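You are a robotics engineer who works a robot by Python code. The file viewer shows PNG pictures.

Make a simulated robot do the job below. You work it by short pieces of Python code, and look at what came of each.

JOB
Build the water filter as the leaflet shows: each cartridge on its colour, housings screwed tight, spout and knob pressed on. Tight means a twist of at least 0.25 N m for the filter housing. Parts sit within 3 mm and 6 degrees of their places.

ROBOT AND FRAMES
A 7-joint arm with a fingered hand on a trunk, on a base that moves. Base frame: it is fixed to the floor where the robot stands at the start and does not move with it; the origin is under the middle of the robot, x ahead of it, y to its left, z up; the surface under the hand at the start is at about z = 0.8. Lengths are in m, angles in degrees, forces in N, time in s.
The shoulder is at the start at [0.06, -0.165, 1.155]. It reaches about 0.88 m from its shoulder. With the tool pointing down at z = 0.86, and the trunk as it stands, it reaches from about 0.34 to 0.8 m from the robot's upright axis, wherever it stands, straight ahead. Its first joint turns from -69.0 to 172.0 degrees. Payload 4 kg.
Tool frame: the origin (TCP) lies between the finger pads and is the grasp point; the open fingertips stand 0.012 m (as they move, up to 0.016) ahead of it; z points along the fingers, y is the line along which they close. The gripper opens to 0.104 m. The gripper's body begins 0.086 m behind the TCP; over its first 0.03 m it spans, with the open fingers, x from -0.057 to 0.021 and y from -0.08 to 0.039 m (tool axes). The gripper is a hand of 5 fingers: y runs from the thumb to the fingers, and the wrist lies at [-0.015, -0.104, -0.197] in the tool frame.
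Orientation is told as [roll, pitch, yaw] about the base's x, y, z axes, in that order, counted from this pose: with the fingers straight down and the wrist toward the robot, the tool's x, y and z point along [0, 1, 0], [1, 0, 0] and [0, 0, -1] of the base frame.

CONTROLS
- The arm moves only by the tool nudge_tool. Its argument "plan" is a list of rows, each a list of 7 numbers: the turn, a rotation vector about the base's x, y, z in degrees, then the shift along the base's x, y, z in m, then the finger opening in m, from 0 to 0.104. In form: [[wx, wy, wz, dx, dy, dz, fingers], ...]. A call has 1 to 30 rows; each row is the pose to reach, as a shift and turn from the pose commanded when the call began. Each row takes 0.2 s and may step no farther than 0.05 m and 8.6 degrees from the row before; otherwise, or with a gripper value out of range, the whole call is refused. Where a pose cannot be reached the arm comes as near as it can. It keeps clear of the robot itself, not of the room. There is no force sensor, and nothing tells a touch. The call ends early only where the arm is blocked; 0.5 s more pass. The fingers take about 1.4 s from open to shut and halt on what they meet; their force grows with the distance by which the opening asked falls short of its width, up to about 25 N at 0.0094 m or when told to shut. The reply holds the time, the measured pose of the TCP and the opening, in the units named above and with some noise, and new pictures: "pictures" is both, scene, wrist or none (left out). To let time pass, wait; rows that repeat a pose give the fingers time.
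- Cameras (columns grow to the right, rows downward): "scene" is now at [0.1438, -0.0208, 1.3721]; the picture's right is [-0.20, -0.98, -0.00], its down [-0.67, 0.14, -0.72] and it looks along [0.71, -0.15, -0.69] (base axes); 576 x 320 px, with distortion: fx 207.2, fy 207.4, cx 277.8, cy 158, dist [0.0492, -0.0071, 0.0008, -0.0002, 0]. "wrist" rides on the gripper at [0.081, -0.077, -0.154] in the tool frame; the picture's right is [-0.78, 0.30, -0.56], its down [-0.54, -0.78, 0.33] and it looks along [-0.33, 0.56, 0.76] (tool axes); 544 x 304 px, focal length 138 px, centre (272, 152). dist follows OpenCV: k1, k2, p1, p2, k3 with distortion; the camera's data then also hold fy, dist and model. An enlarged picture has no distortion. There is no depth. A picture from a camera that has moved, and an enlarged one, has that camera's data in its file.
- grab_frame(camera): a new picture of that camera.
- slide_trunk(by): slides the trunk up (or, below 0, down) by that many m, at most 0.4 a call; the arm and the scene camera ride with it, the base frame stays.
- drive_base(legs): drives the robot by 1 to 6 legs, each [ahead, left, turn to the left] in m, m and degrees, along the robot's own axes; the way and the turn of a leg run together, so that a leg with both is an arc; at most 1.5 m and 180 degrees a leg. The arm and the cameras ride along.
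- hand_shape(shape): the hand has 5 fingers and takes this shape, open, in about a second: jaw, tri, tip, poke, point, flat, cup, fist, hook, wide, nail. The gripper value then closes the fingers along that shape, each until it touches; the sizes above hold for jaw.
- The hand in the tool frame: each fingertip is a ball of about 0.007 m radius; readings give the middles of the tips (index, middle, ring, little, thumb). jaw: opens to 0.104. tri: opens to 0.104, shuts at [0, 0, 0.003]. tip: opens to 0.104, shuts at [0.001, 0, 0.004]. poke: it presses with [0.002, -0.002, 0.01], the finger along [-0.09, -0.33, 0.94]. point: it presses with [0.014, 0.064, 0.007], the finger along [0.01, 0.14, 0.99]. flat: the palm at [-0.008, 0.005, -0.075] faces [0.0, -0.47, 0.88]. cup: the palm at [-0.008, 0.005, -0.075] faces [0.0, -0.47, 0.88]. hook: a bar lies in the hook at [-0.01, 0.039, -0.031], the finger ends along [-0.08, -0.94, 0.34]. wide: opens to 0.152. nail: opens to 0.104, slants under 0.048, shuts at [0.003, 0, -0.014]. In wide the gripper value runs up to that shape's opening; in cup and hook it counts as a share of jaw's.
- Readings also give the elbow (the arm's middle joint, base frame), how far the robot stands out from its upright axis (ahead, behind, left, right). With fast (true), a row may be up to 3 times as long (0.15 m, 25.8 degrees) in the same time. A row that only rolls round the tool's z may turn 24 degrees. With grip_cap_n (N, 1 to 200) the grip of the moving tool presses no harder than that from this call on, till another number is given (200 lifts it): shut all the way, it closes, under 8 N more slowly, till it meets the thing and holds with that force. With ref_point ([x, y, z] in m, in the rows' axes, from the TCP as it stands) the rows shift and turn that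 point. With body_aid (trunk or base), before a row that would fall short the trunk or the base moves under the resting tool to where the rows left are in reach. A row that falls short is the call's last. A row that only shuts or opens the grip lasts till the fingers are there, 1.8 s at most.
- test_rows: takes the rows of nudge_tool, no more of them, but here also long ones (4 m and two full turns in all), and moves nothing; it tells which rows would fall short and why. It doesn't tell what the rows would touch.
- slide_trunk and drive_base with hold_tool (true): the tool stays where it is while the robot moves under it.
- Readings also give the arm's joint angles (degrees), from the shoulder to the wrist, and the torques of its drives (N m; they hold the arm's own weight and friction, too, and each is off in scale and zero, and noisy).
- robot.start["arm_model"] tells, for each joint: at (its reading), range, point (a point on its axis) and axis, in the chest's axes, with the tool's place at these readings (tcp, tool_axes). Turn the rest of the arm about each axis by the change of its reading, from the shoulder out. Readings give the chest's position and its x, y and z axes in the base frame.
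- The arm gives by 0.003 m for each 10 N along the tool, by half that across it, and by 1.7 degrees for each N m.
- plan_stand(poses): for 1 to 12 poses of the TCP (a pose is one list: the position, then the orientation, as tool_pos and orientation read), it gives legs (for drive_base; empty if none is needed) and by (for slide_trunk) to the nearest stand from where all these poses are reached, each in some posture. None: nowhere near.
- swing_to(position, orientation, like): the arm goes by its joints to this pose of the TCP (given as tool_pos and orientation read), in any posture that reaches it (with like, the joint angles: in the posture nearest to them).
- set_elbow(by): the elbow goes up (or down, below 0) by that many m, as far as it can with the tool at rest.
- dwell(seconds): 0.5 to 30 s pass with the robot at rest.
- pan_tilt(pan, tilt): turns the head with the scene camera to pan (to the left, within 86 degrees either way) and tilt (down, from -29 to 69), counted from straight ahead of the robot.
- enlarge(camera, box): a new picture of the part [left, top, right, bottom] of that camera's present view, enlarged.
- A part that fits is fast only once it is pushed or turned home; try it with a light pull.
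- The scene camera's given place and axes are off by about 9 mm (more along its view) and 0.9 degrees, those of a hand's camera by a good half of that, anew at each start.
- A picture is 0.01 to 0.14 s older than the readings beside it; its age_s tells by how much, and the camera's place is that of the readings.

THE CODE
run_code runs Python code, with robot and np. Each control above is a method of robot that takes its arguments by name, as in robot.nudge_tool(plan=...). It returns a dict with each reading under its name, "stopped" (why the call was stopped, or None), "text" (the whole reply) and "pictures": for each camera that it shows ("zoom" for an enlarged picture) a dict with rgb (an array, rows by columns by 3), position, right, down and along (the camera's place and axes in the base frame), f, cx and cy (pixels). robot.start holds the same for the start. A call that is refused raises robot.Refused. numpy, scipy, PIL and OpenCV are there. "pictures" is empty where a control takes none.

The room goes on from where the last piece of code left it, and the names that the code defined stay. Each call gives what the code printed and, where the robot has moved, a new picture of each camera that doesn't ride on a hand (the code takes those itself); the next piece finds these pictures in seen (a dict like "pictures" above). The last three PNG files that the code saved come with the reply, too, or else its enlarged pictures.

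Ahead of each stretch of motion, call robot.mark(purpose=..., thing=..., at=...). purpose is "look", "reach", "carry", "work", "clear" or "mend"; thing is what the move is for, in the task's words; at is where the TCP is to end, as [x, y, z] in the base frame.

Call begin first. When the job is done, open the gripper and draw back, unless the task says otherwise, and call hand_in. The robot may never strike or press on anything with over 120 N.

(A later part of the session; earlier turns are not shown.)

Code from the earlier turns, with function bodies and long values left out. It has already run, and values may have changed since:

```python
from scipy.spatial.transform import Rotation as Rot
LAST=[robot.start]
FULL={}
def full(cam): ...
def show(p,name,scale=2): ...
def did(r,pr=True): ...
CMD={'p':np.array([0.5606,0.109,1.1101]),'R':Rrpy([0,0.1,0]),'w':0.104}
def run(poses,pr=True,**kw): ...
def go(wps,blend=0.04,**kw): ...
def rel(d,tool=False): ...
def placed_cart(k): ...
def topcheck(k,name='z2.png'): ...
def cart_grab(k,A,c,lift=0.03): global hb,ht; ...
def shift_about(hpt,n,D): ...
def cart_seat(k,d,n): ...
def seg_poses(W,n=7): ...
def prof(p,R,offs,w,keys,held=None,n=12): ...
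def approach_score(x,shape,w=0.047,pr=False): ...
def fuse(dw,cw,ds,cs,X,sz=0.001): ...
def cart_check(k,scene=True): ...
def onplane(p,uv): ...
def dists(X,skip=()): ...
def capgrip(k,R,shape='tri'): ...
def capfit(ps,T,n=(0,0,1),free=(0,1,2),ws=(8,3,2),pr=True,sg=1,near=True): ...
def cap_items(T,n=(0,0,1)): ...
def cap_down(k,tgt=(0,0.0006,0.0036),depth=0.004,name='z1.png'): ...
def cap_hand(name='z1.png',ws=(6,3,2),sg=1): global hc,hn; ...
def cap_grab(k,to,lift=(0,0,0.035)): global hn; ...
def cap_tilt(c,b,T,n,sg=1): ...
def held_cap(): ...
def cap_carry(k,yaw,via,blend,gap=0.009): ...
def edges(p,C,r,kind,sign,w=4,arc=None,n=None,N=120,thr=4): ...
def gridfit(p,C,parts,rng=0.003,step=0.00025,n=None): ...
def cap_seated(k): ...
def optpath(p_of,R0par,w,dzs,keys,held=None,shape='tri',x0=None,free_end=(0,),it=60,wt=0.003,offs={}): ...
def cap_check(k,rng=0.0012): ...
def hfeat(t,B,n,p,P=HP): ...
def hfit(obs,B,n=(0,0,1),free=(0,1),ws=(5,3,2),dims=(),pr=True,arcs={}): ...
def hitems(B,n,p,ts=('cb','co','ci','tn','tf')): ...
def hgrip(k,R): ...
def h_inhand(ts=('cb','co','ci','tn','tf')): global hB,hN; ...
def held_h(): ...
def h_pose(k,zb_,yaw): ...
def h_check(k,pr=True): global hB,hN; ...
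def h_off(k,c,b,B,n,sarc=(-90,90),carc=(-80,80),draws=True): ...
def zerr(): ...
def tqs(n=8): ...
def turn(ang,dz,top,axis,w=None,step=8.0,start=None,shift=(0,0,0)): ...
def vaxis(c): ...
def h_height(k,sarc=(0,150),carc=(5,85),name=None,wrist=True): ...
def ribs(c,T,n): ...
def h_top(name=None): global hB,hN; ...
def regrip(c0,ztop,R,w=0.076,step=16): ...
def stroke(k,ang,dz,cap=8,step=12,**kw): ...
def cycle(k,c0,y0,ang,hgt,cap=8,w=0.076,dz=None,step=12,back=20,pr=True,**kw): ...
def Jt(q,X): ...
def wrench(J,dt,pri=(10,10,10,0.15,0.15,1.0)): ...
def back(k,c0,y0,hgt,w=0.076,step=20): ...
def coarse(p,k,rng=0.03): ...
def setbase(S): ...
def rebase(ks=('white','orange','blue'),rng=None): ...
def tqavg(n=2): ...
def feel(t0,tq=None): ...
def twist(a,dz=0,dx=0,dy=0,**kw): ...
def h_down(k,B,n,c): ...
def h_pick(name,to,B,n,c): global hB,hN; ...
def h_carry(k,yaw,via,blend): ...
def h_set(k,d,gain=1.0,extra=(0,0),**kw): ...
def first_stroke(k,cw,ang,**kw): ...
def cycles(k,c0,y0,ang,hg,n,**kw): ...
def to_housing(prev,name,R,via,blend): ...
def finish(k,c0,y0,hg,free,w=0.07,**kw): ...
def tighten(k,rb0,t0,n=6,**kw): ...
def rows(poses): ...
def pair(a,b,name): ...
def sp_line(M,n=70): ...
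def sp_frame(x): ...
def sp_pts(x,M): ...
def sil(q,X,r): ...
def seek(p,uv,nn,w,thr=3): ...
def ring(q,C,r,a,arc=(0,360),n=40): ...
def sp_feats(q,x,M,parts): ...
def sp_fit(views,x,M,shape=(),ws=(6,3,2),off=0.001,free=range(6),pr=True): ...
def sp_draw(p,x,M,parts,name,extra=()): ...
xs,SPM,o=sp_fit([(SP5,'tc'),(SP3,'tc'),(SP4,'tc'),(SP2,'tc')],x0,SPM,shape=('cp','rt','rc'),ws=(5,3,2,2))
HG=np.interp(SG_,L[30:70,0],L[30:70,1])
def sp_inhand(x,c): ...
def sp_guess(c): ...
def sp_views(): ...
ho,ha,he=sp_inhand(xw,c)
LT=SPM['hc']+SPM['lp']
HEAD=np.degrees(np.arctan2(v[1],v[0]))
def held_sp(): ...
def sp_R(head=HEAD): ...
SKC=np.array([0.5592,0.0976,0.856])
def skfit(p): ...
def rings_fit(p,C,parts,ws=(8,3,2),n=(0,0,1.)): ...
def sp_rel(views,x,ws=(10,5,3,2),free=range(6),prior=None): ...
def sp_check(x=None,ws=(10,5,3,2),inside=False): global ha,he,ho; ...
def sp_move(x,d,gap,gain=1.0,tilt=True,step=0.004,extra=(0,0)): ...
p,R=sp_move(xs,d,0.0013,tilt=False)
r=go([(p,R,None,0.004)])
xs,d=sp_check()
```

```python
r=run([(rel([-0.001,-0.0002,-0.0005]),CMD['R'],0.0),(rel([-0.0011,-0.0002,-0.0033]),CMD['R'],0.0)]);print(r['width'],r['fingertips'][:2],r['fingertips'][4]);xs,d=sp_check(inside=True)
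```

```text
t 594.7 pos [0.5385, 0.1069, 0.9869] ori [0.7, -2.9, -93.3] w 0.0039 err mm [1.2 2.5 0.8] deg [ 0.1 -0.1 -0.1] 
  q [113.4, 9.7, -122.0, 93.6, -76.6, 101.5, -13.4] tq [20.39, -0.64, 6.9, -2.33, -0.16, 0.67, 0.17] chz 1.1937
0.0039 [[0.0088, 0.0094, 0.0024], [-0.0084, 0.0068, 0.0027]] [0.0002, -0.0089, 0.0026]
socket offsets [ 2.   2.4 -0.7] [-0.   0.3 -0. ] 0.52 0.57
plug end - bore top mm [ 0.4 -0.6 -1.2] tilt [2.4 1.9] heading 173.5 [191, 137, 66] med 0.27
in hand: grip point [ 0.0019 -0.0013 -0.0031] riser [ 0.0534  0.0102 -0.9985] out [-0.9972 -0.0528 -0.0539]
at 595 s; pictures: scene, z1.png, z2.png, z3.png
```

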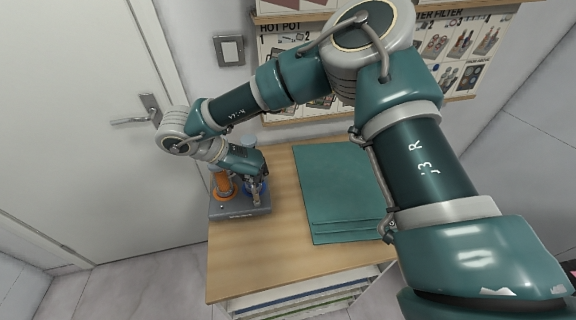

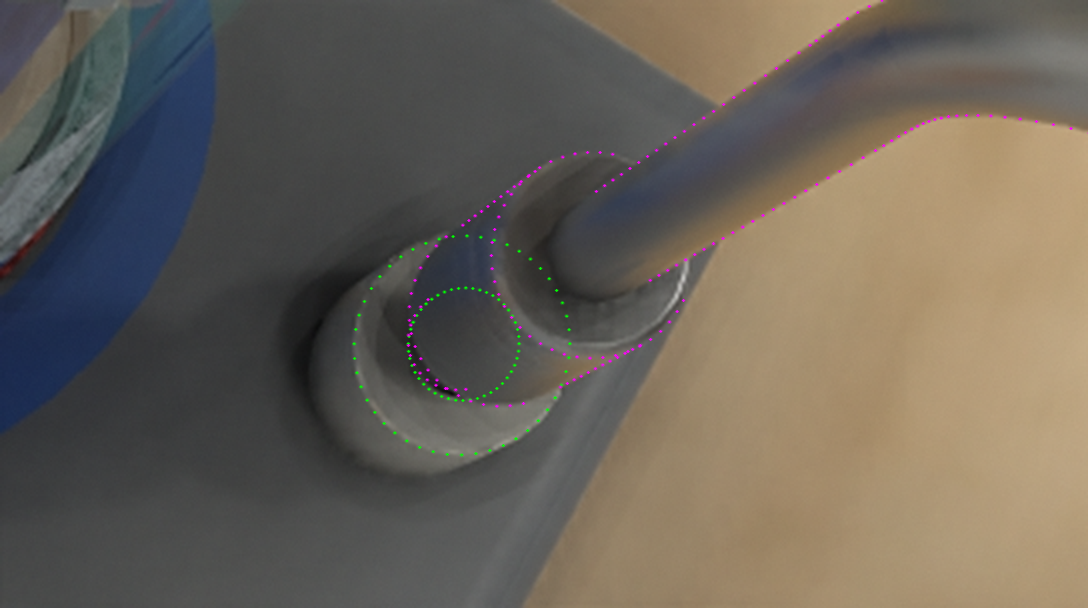

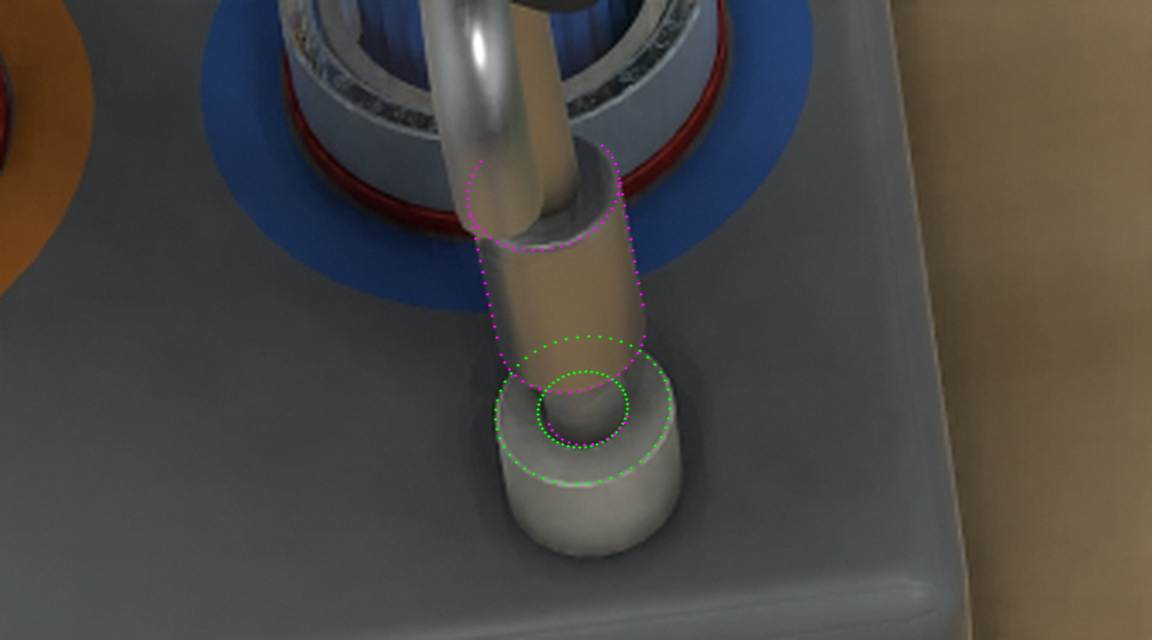

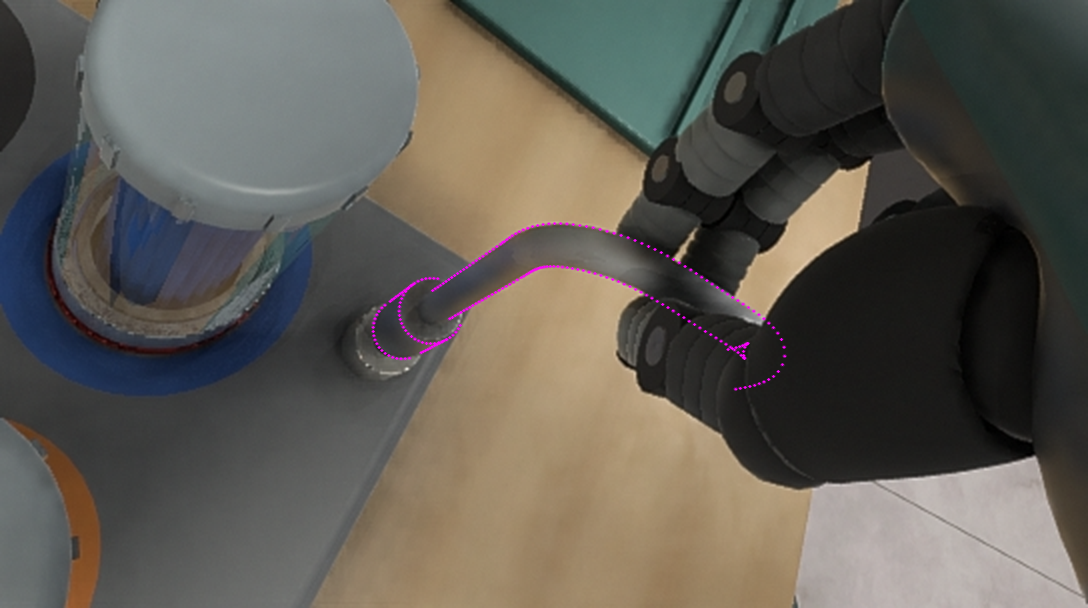

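```python
r=run([(rel([-0.0005,0,-0.0025]),CMD['R'],0.0)]);print(r['width'],r['fingertips'][:2],r['fingertips'][4]);xs,d=sp_check(inside=True)
```

```text
t 595.2 pos [0.5387, 0.1059, 0.9845] ori [0.8, -2.7, -93.3] w 0.0039 err mm [1.9 1.5 0.9] deg [ 0.3 -0.2 -0.1] 
  q [113.2, 9.7, -122.1, 93.7, -76.7, 101.3, -13.2] tq [20.03, -1.48, 6.64, -2.21, -0.24, 0.71, 0.34] chz 1.1937
0.0039 [[0.0088, 0.0094, 0.0024], [-0.0084, 0.0068, 0.0027]] [0.0002, -0.0089, 0.0026]
socket offsets [0.7 0.8 0.1] [-0.   0.3 -0. ] 0.48 0.48
plug end - bore top mm [ 0.2 -0.4 -3.6] tilt [2.1 2.3] heading 174.1 [188, 143, 64] med 0.28
in hand: grip point [ 0.0019 -0.001  -0.0028] riser [ 0.0478  0.0057 -0.9988] out [-0.9979 -0.0445 -0.048 ]
at 595 s; pictures: scene, z1.png, z2.png, z3.png
```

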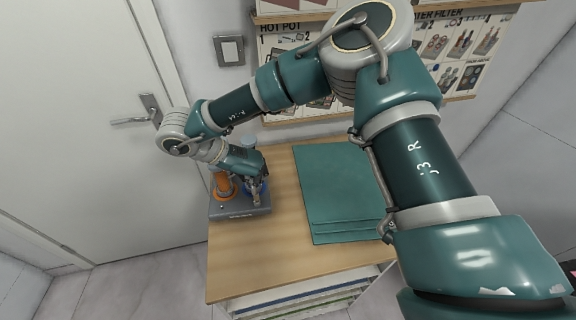

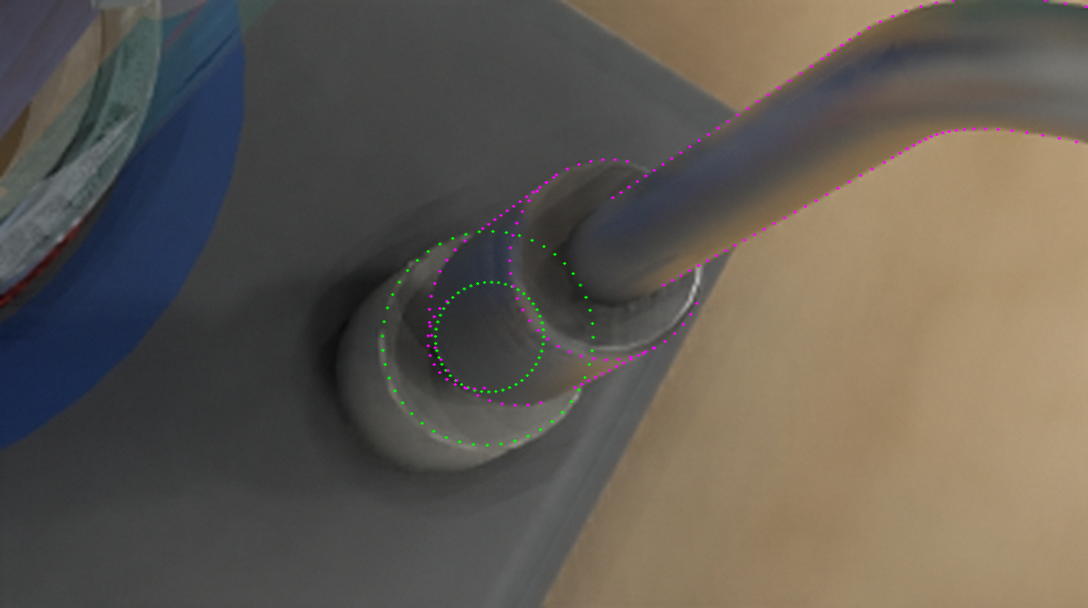

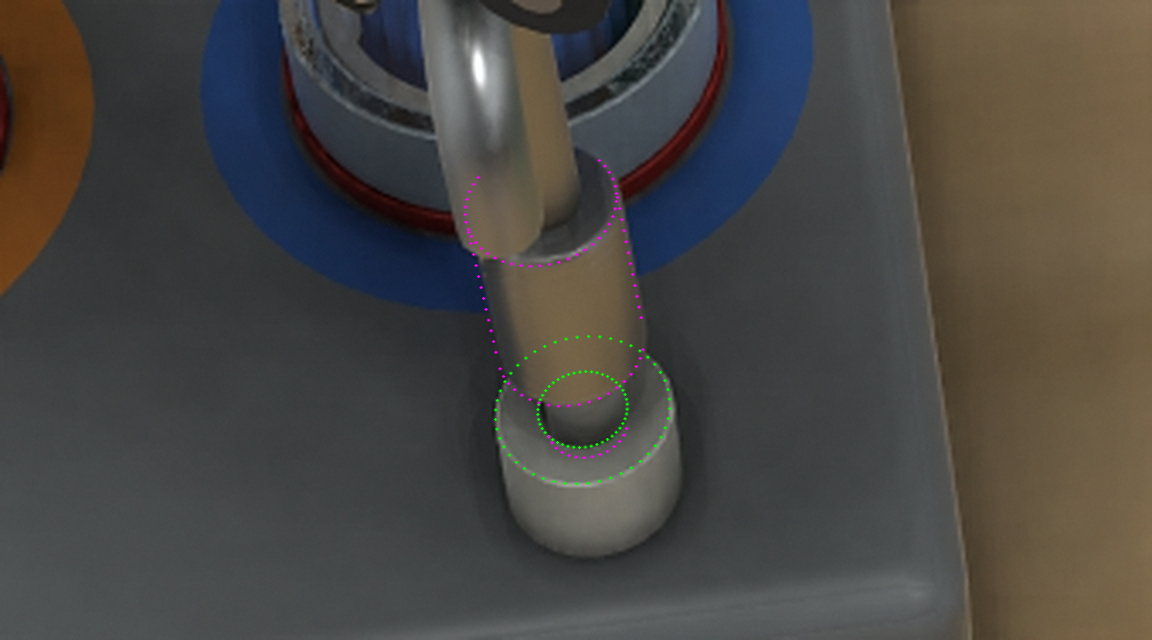

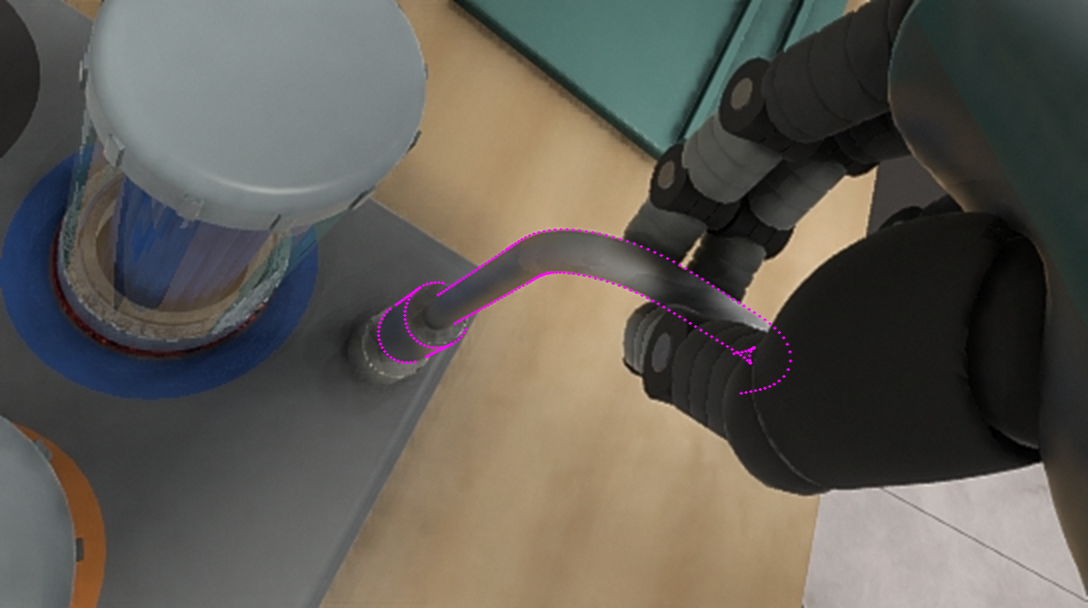

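```python
O,a,e=sp_frame(xs);Lg=LT+HG
D=np.r_[-a[:2]*Lg-d[:2],-0.0048];print(D)
robot.mark(purpose='work',thing='spout',at=list(map(float,rel(D))))
r=go([(rel(D),None,None,0.003)]);print(r['width'],r['fingertips'][:2],r['fingertips'][4])
xg=xs.copy();xg[:3]=SKC+[0,0,d[2]+D[2]+LT];xg[3:5]=0;xs,d=sp_check(xg,inside=True)
```

```text
[-0.0052 -0.0051 -0.0048]
t 596.3 pos [0.5343, 0.1006, 0.9797] ori [0.9, -2.6, -93.3] w 0.004 err mm [2.7 1.3 0.9] deg [ 0.4 -0.3 -0.1] 
  q [113.0, 10.5, -122.5, 95.3, -77.2, 100.7, -12.3] tq [21.11, -0.31, 6.97, -1.92, -0.05, 0.87, 0.25] chz 1.1937
0.004 [[0.0088, 0.0094, 0.0024], [-0.0084, 0.0068, 0.0027]] [0.0002, -0.0089, 0.0026]
socket offsets [ 0.4  1.7 -0.1] [0. 0. 0.] 0.49 0.52
plug end - bore top mm [-0.8 -0.3 -8.3] tilt [ 0.5 -0.1] heading 173.9 [180, 127, 64] med 0.21
in hand: grip point [ 0.0015 -0.0005 -0.0022] riser [ 0.0232  0.0484 -0.9986] out [-0.9986 -0.0463 -0.0254]
at 596 s; pictures: scene, z1.png, z2.png, z3.png
```

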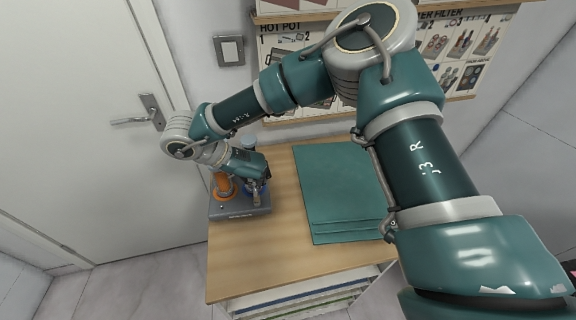

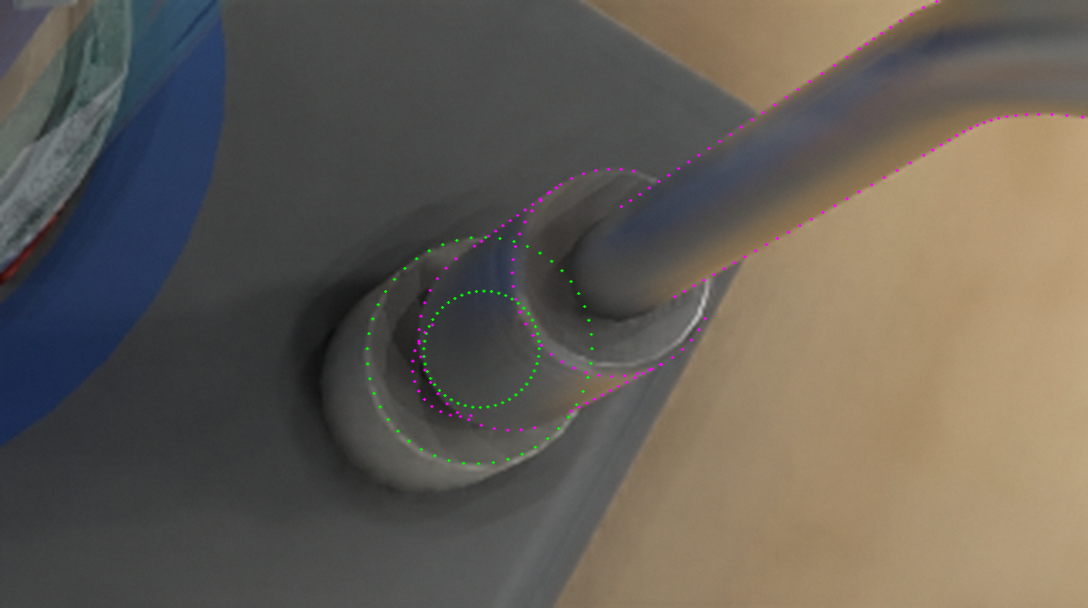

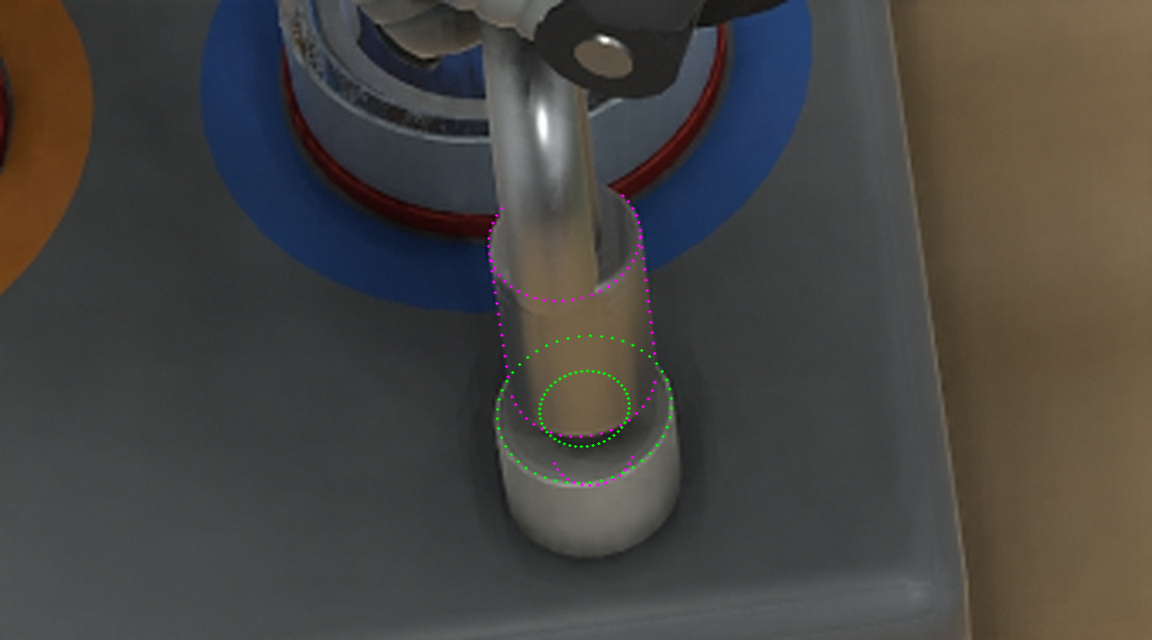

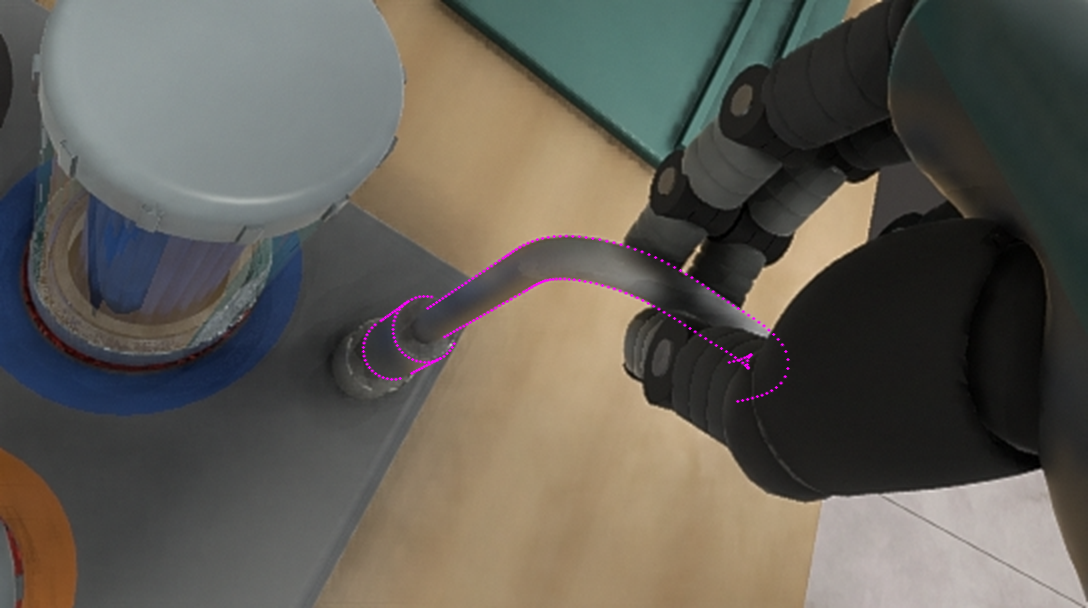

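```python
import inspect
xg=xs.copy()
xs,d=sp_check(xg,inside=True)
print(xs,d)
p=full('wrist');show(FULL['wrist'],'z3.png')
```

```text
socket offsets [ 0.4  1.7 -0.1] [0.1 0.2 0. ] 0.42 0.58
plug end - bore top mm [-0.8 -0.4 -8.4] tilt [ 0.5 -0.1] heading 173.9 [182, 130, 65] med 0.25
in hand: grip point [ 0.0015 -0.0004 -0.002 ] riser [ 0.0227  0.0483 -0.9986] out [-0.9986 -0.0462 -0.025 ]
[ 0.5588  0.0971  0.8916  0.0088 -0.002   3.0357] [-0.0008 -0.0004 -0.0084]
at 596 s; pictures: z1.png, z2.png, z3.png
```

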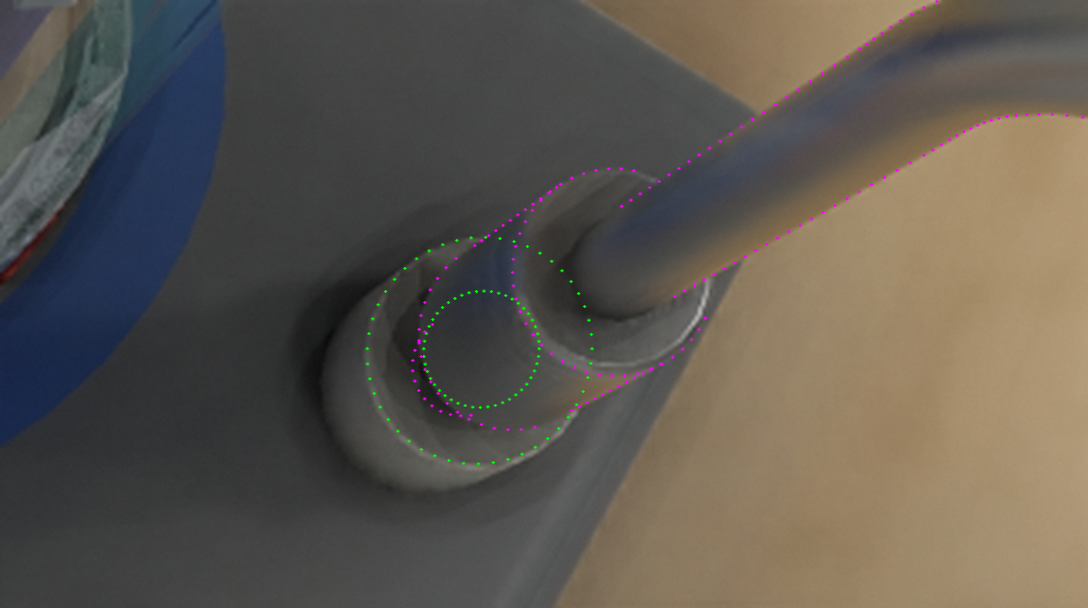

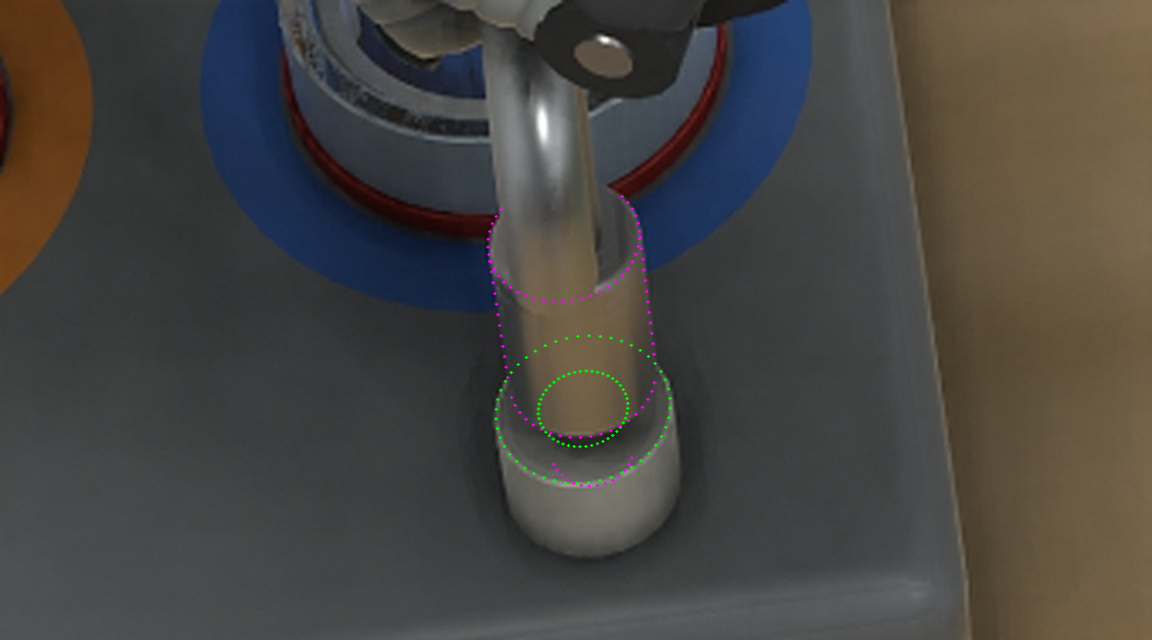

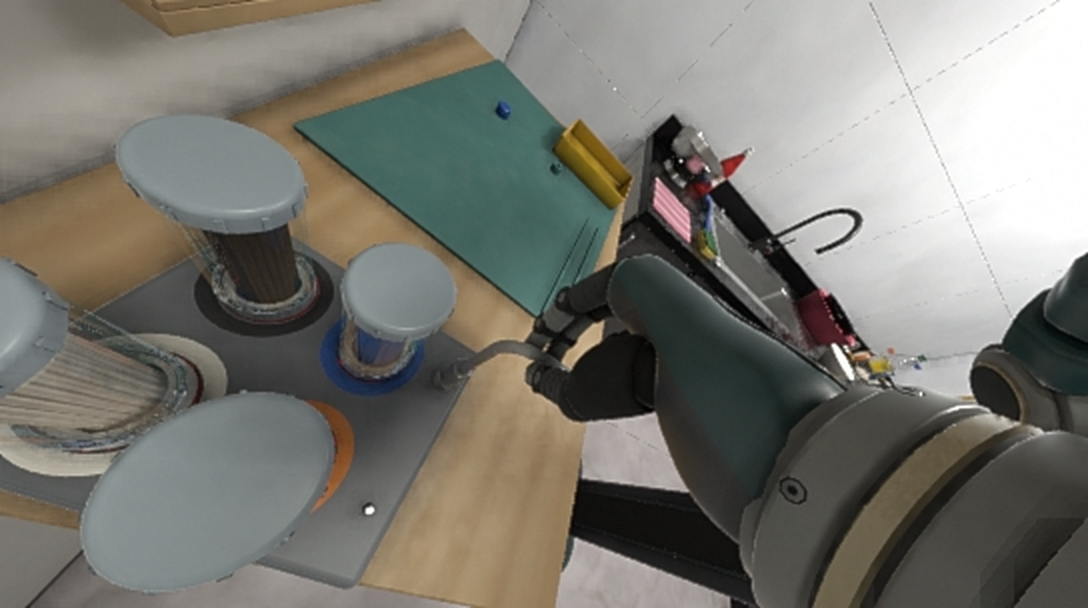

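```python
t0=np.array(LAST[0]['joint torques'])
robot.mark(purpose='work',thing='spout',at=(CMD['p']+[0,0,-0.008]).tolist())
p0=CMD['p'].copy()
r=run([(p0+[0,0,-z],CMD['R'],0.0) for z in (0.002,0.004,0.006,0.008)],grip_cap_n=14)
print(r['fingertips'])
xg=xs.copy();xg[2]-=0.007
xs,d=sp_check(xg,inside=True)
```

```text
t 597.6 pos [0.5335, 0.1005, 0.971] ori [0.8, -2.7, -93.3] w 0.0042 err mm [1.9 1.2 0.2] deg [ 0.3 -0.2 -0.1] 
  q [112.2, 10.3, -122.9, 95.3, -77.7, 100.2, -11.9] tq [20.0, -1.51, 6.55, -2.43, -0.1, 0.74, 0.24] chz 1.1937
[[0.0095, 0.0064, 0.0021], [-0.0082, 0.0035, 0.0012], [-0.0246, -0.0042, -0.066], [-0.0372, -0.0055, -0.0703], [0.0013, -0.0035, 0.0016]]
socket offsets [ 2.3  1.2 -0.4] [0.1 0.2 0.1] 0.48 0.49
plug end - bore top mm [  0.7  -1.  -12.5] tilt [-0.1  1.4] heading 176.7 [82, 35, 53] med 0.61
in hand: grip point [ 0.002  -0.0023 -0.0064] riser [ 0.0118  0.0229 -0.9997] out [-0.9999 -0.0003 -0.0118]
at 598 s; pictures: scene, z1.png, z2.png, z3.png
```

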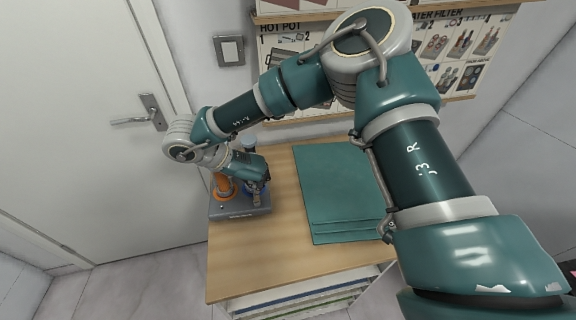

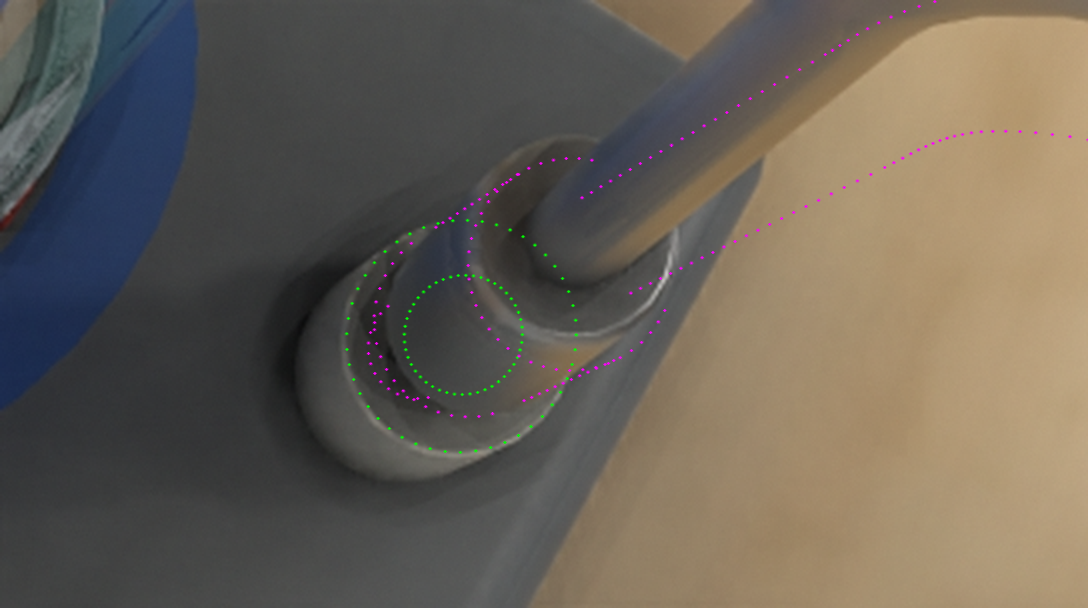

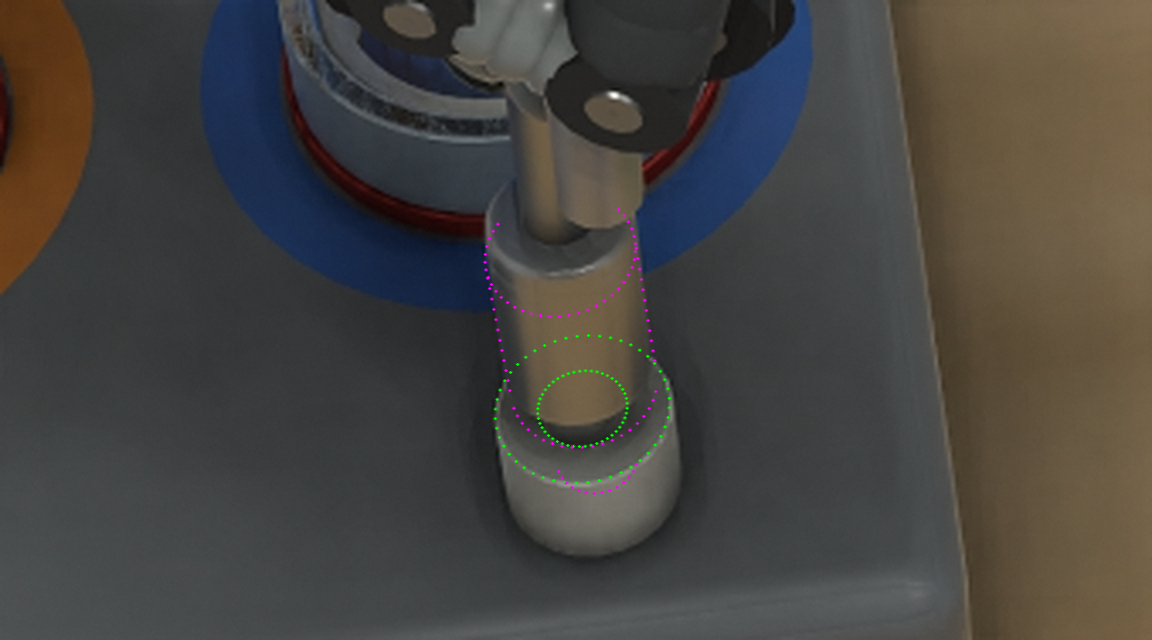

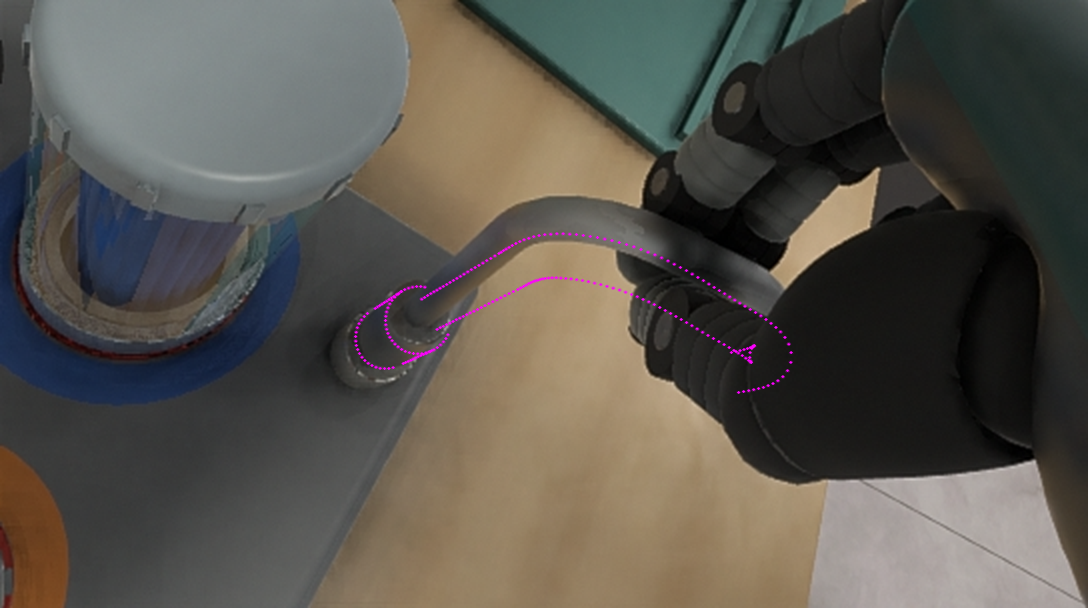

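```python
xg=xs.copy();xg[:3]=SKC+[0,0,-0.006+LT];xg[3:5]=[0.02,-0.0];xg[5]=np.radians(178)
xs,d=sp_check(xg,ws=(20,10,5,3,2),inside=True);print(xs)
```

```text
socket offsets [ 2.3  1.2 -0.4] [0.1 0.2 0.1] 0.49 0.42
plug end - bore top mm [-0.6  0.1 -8.2] tilt [ 3.8 -0.8] heading 179.6 [200, 116, 67] med 0.25
in hand: grip point [ 0.0103  0.0026 -0.0119] riser [ 0.0823  0.0555 -0.9951] out [-0.9954  0.0537 -0.0793]
[ 0.5616  0.0971  0.8917  0.0666 -0.0131  3.1343]
at 598 s; pictures: z1.png, z2.png, z3.png
```

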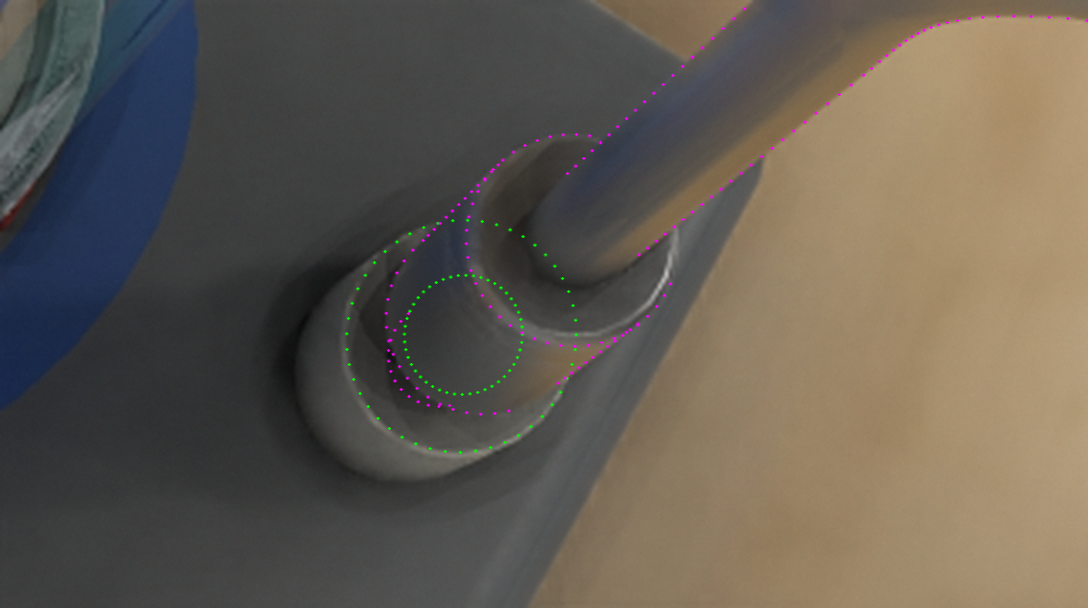

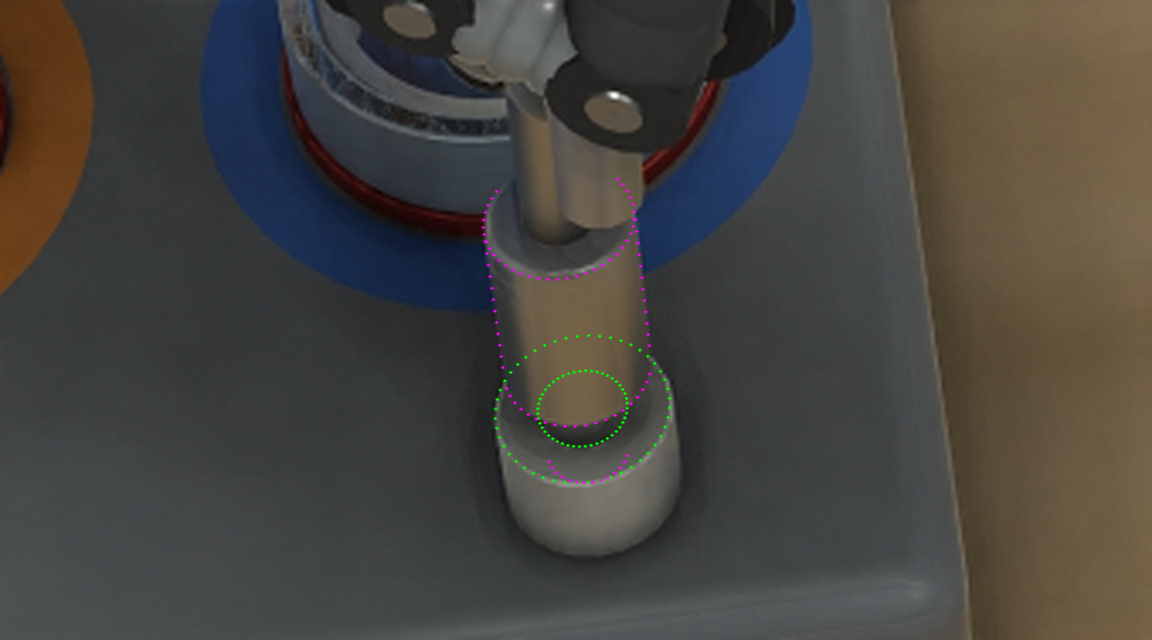

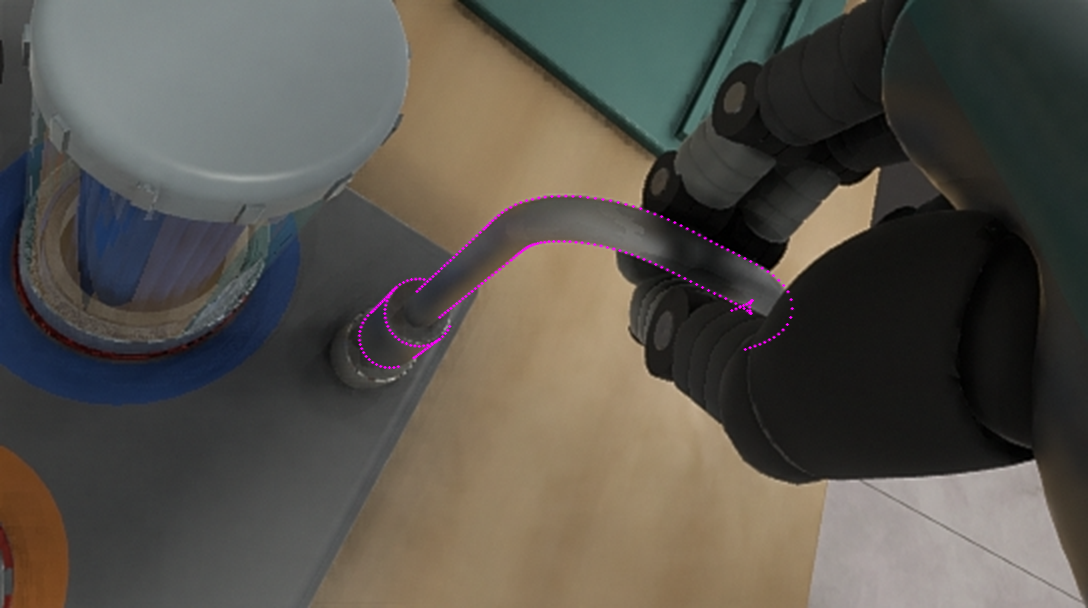

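```python
print(SPM)
p0=CMD['p'].copy();R0=CMD['R']
robot.mark(purpose='mend',thing='spout',at=(p0+[0,0,0.012]).tolist())
r=run([(p0,R0,0.010),(p0+[0,0,0.002],R0,0.018),(p0+[0,0,0.007],R0,0.02),(p0+[0,0,0.012],R0,0.02)])
print(r['fingertips'])
xg=xs.copy();xg[:3]=SKC+[0,0,-0.008+LT];xg[3:5]=0
xs,d=sp_check(xg,ws=(30,20,10,5,3,2),inside=True);print(xs)
```

```text
{'cp': array([[0.    , 0.058 ],
       [0.0013, 0.0747],
       [0.0148, 0.0891],
       [0.0364, 0.0909],
       [0.0462, 0.0905],
       [0.0494, 0.0893],
       [0.0545, 0.066 ]]), 'rt': np.float64(0.0044329637248409865), 'rc': 0.00895, 'hc': 0.0277, 'rp': 0.005, 'lp': 0.0163}
t 599.0 pos [0.5329, 0.1001, 0.984] ori [0.9, -2.8, -93.4] w 0.0199 err mm [1.3 0.8 1.2] deg [ 0.2 -0.3 -0.2] 
  q [113.5, 10.7, -122.1, 95.4, -76.9, 101.2, -12.4] tq [19.86, -0.27, 6.87, -2.68, -0.16, 0.76, 0.22] chz 1.1937
[[0.008, 0.0168, 0.004], [-0.0074, 0.0173, 0.0035], [-0.0248, -0.0062, -0.0546], [-0.0357, -0.0079, -0.0621], [-0.0003, -0.0171, 0.0032]]
socket offsets [ 2.7  1.1 -0.4] [0.  0.1 0. ] 0.44 0.47
plug end - bore top mm [ -2.6   2.7 -13.6] tilt [-0.1 -3.1] heading 181.5 [132, 62, 61] med 0.53
in hand: grip point [-0.0007  0.0059  0.0073] riser [ 0.0158  0.1006 -0.9948] out [-0.9965  0.0838 -0.0074]
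[ 0.5565  0.098   0.8863 -0.0014 -0.0541  3.167 ]
at 599 s; pictures: scene, z1.png, z2.png, z3.png
```

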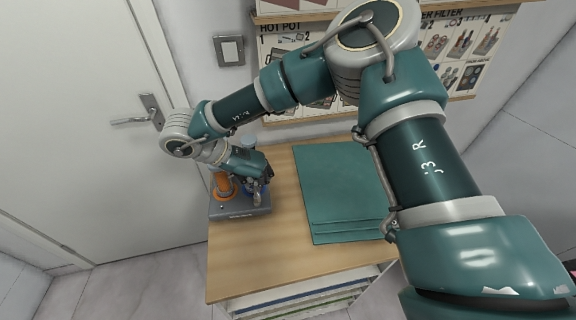

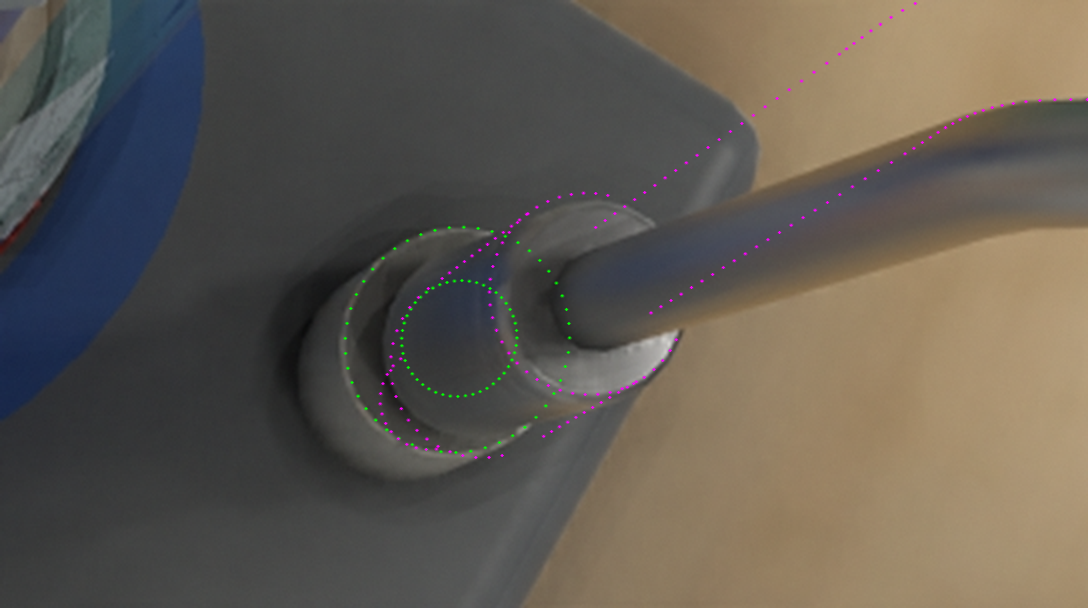

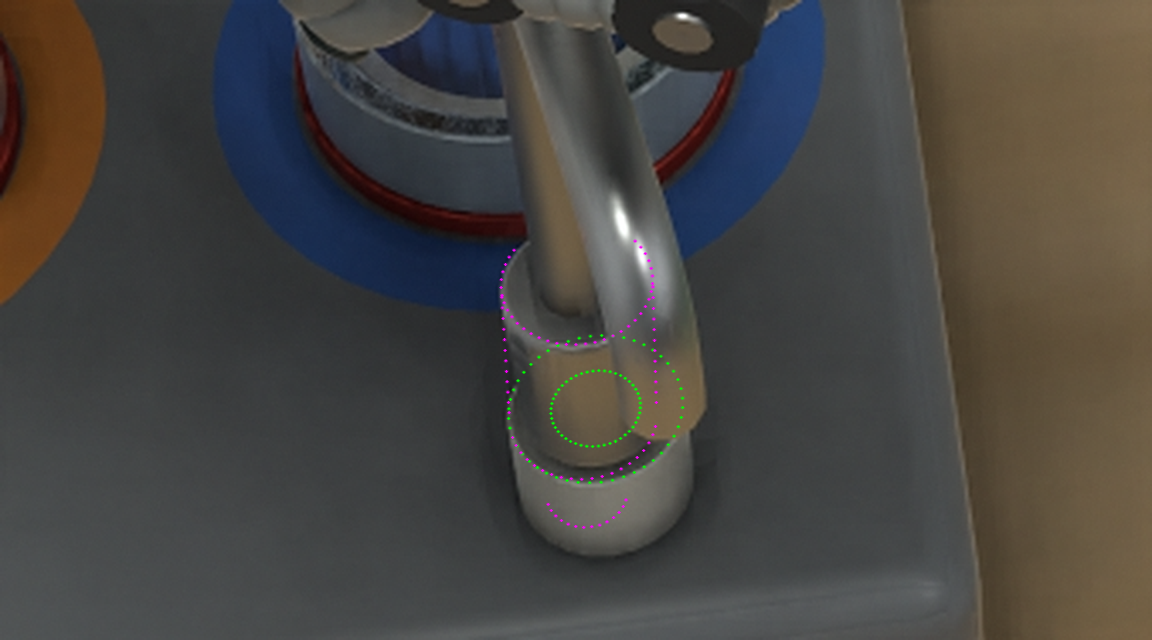

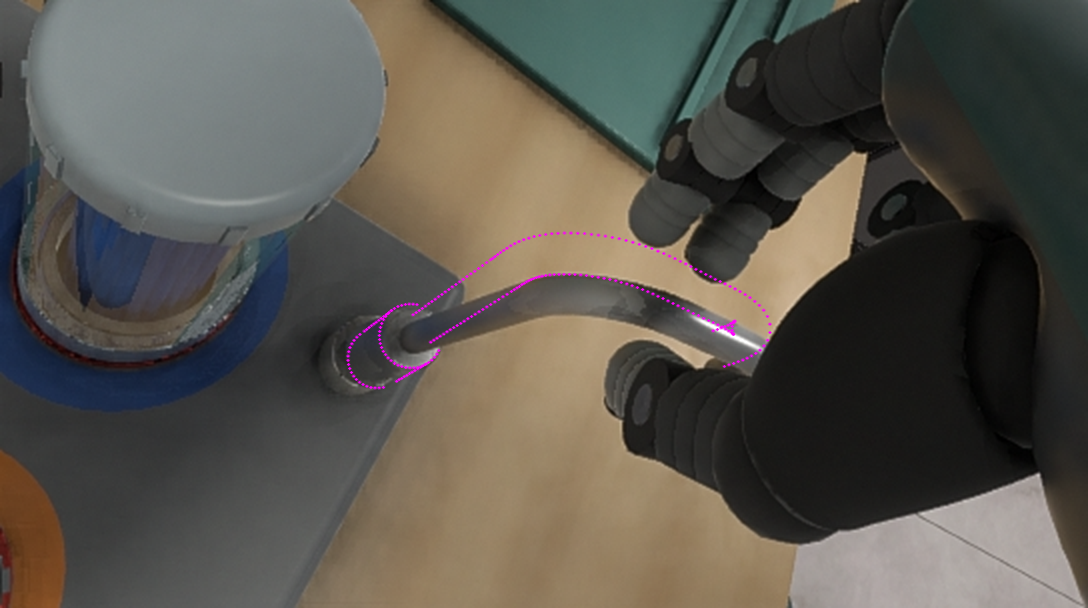

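```python
xg=xs.copy();xg[:3]=SKC+[-0.003,0,-0.012+LT];xg[3:5]=[-0.07,0];xg[5]=np.radians(183)
xs,d=sp_check(xg,ws=(15,10,5,3,2),inside=True);print(xs)
```

```text
socket offsets [ 2.7  1.2 -0.4] [0.  0.1 0. ] 0.39 0.47
plug end - bore top mm [  0.4  -0.1 -13.7] tilt [-5.2  1.2] heading 183.7 [209, 140, 60] med 0.27
in hand: grip point [-0.0098  0.0002  0.0096] riser [-0.0765  0.0319 -0.9966] out [-0.9895  0.1205  0.0799]
[ 0.5557  0.0984  0.8861 -0.09    0.0201  3.2059]
at 599 s; pictures: z1.png, z2.png, z3.png
```

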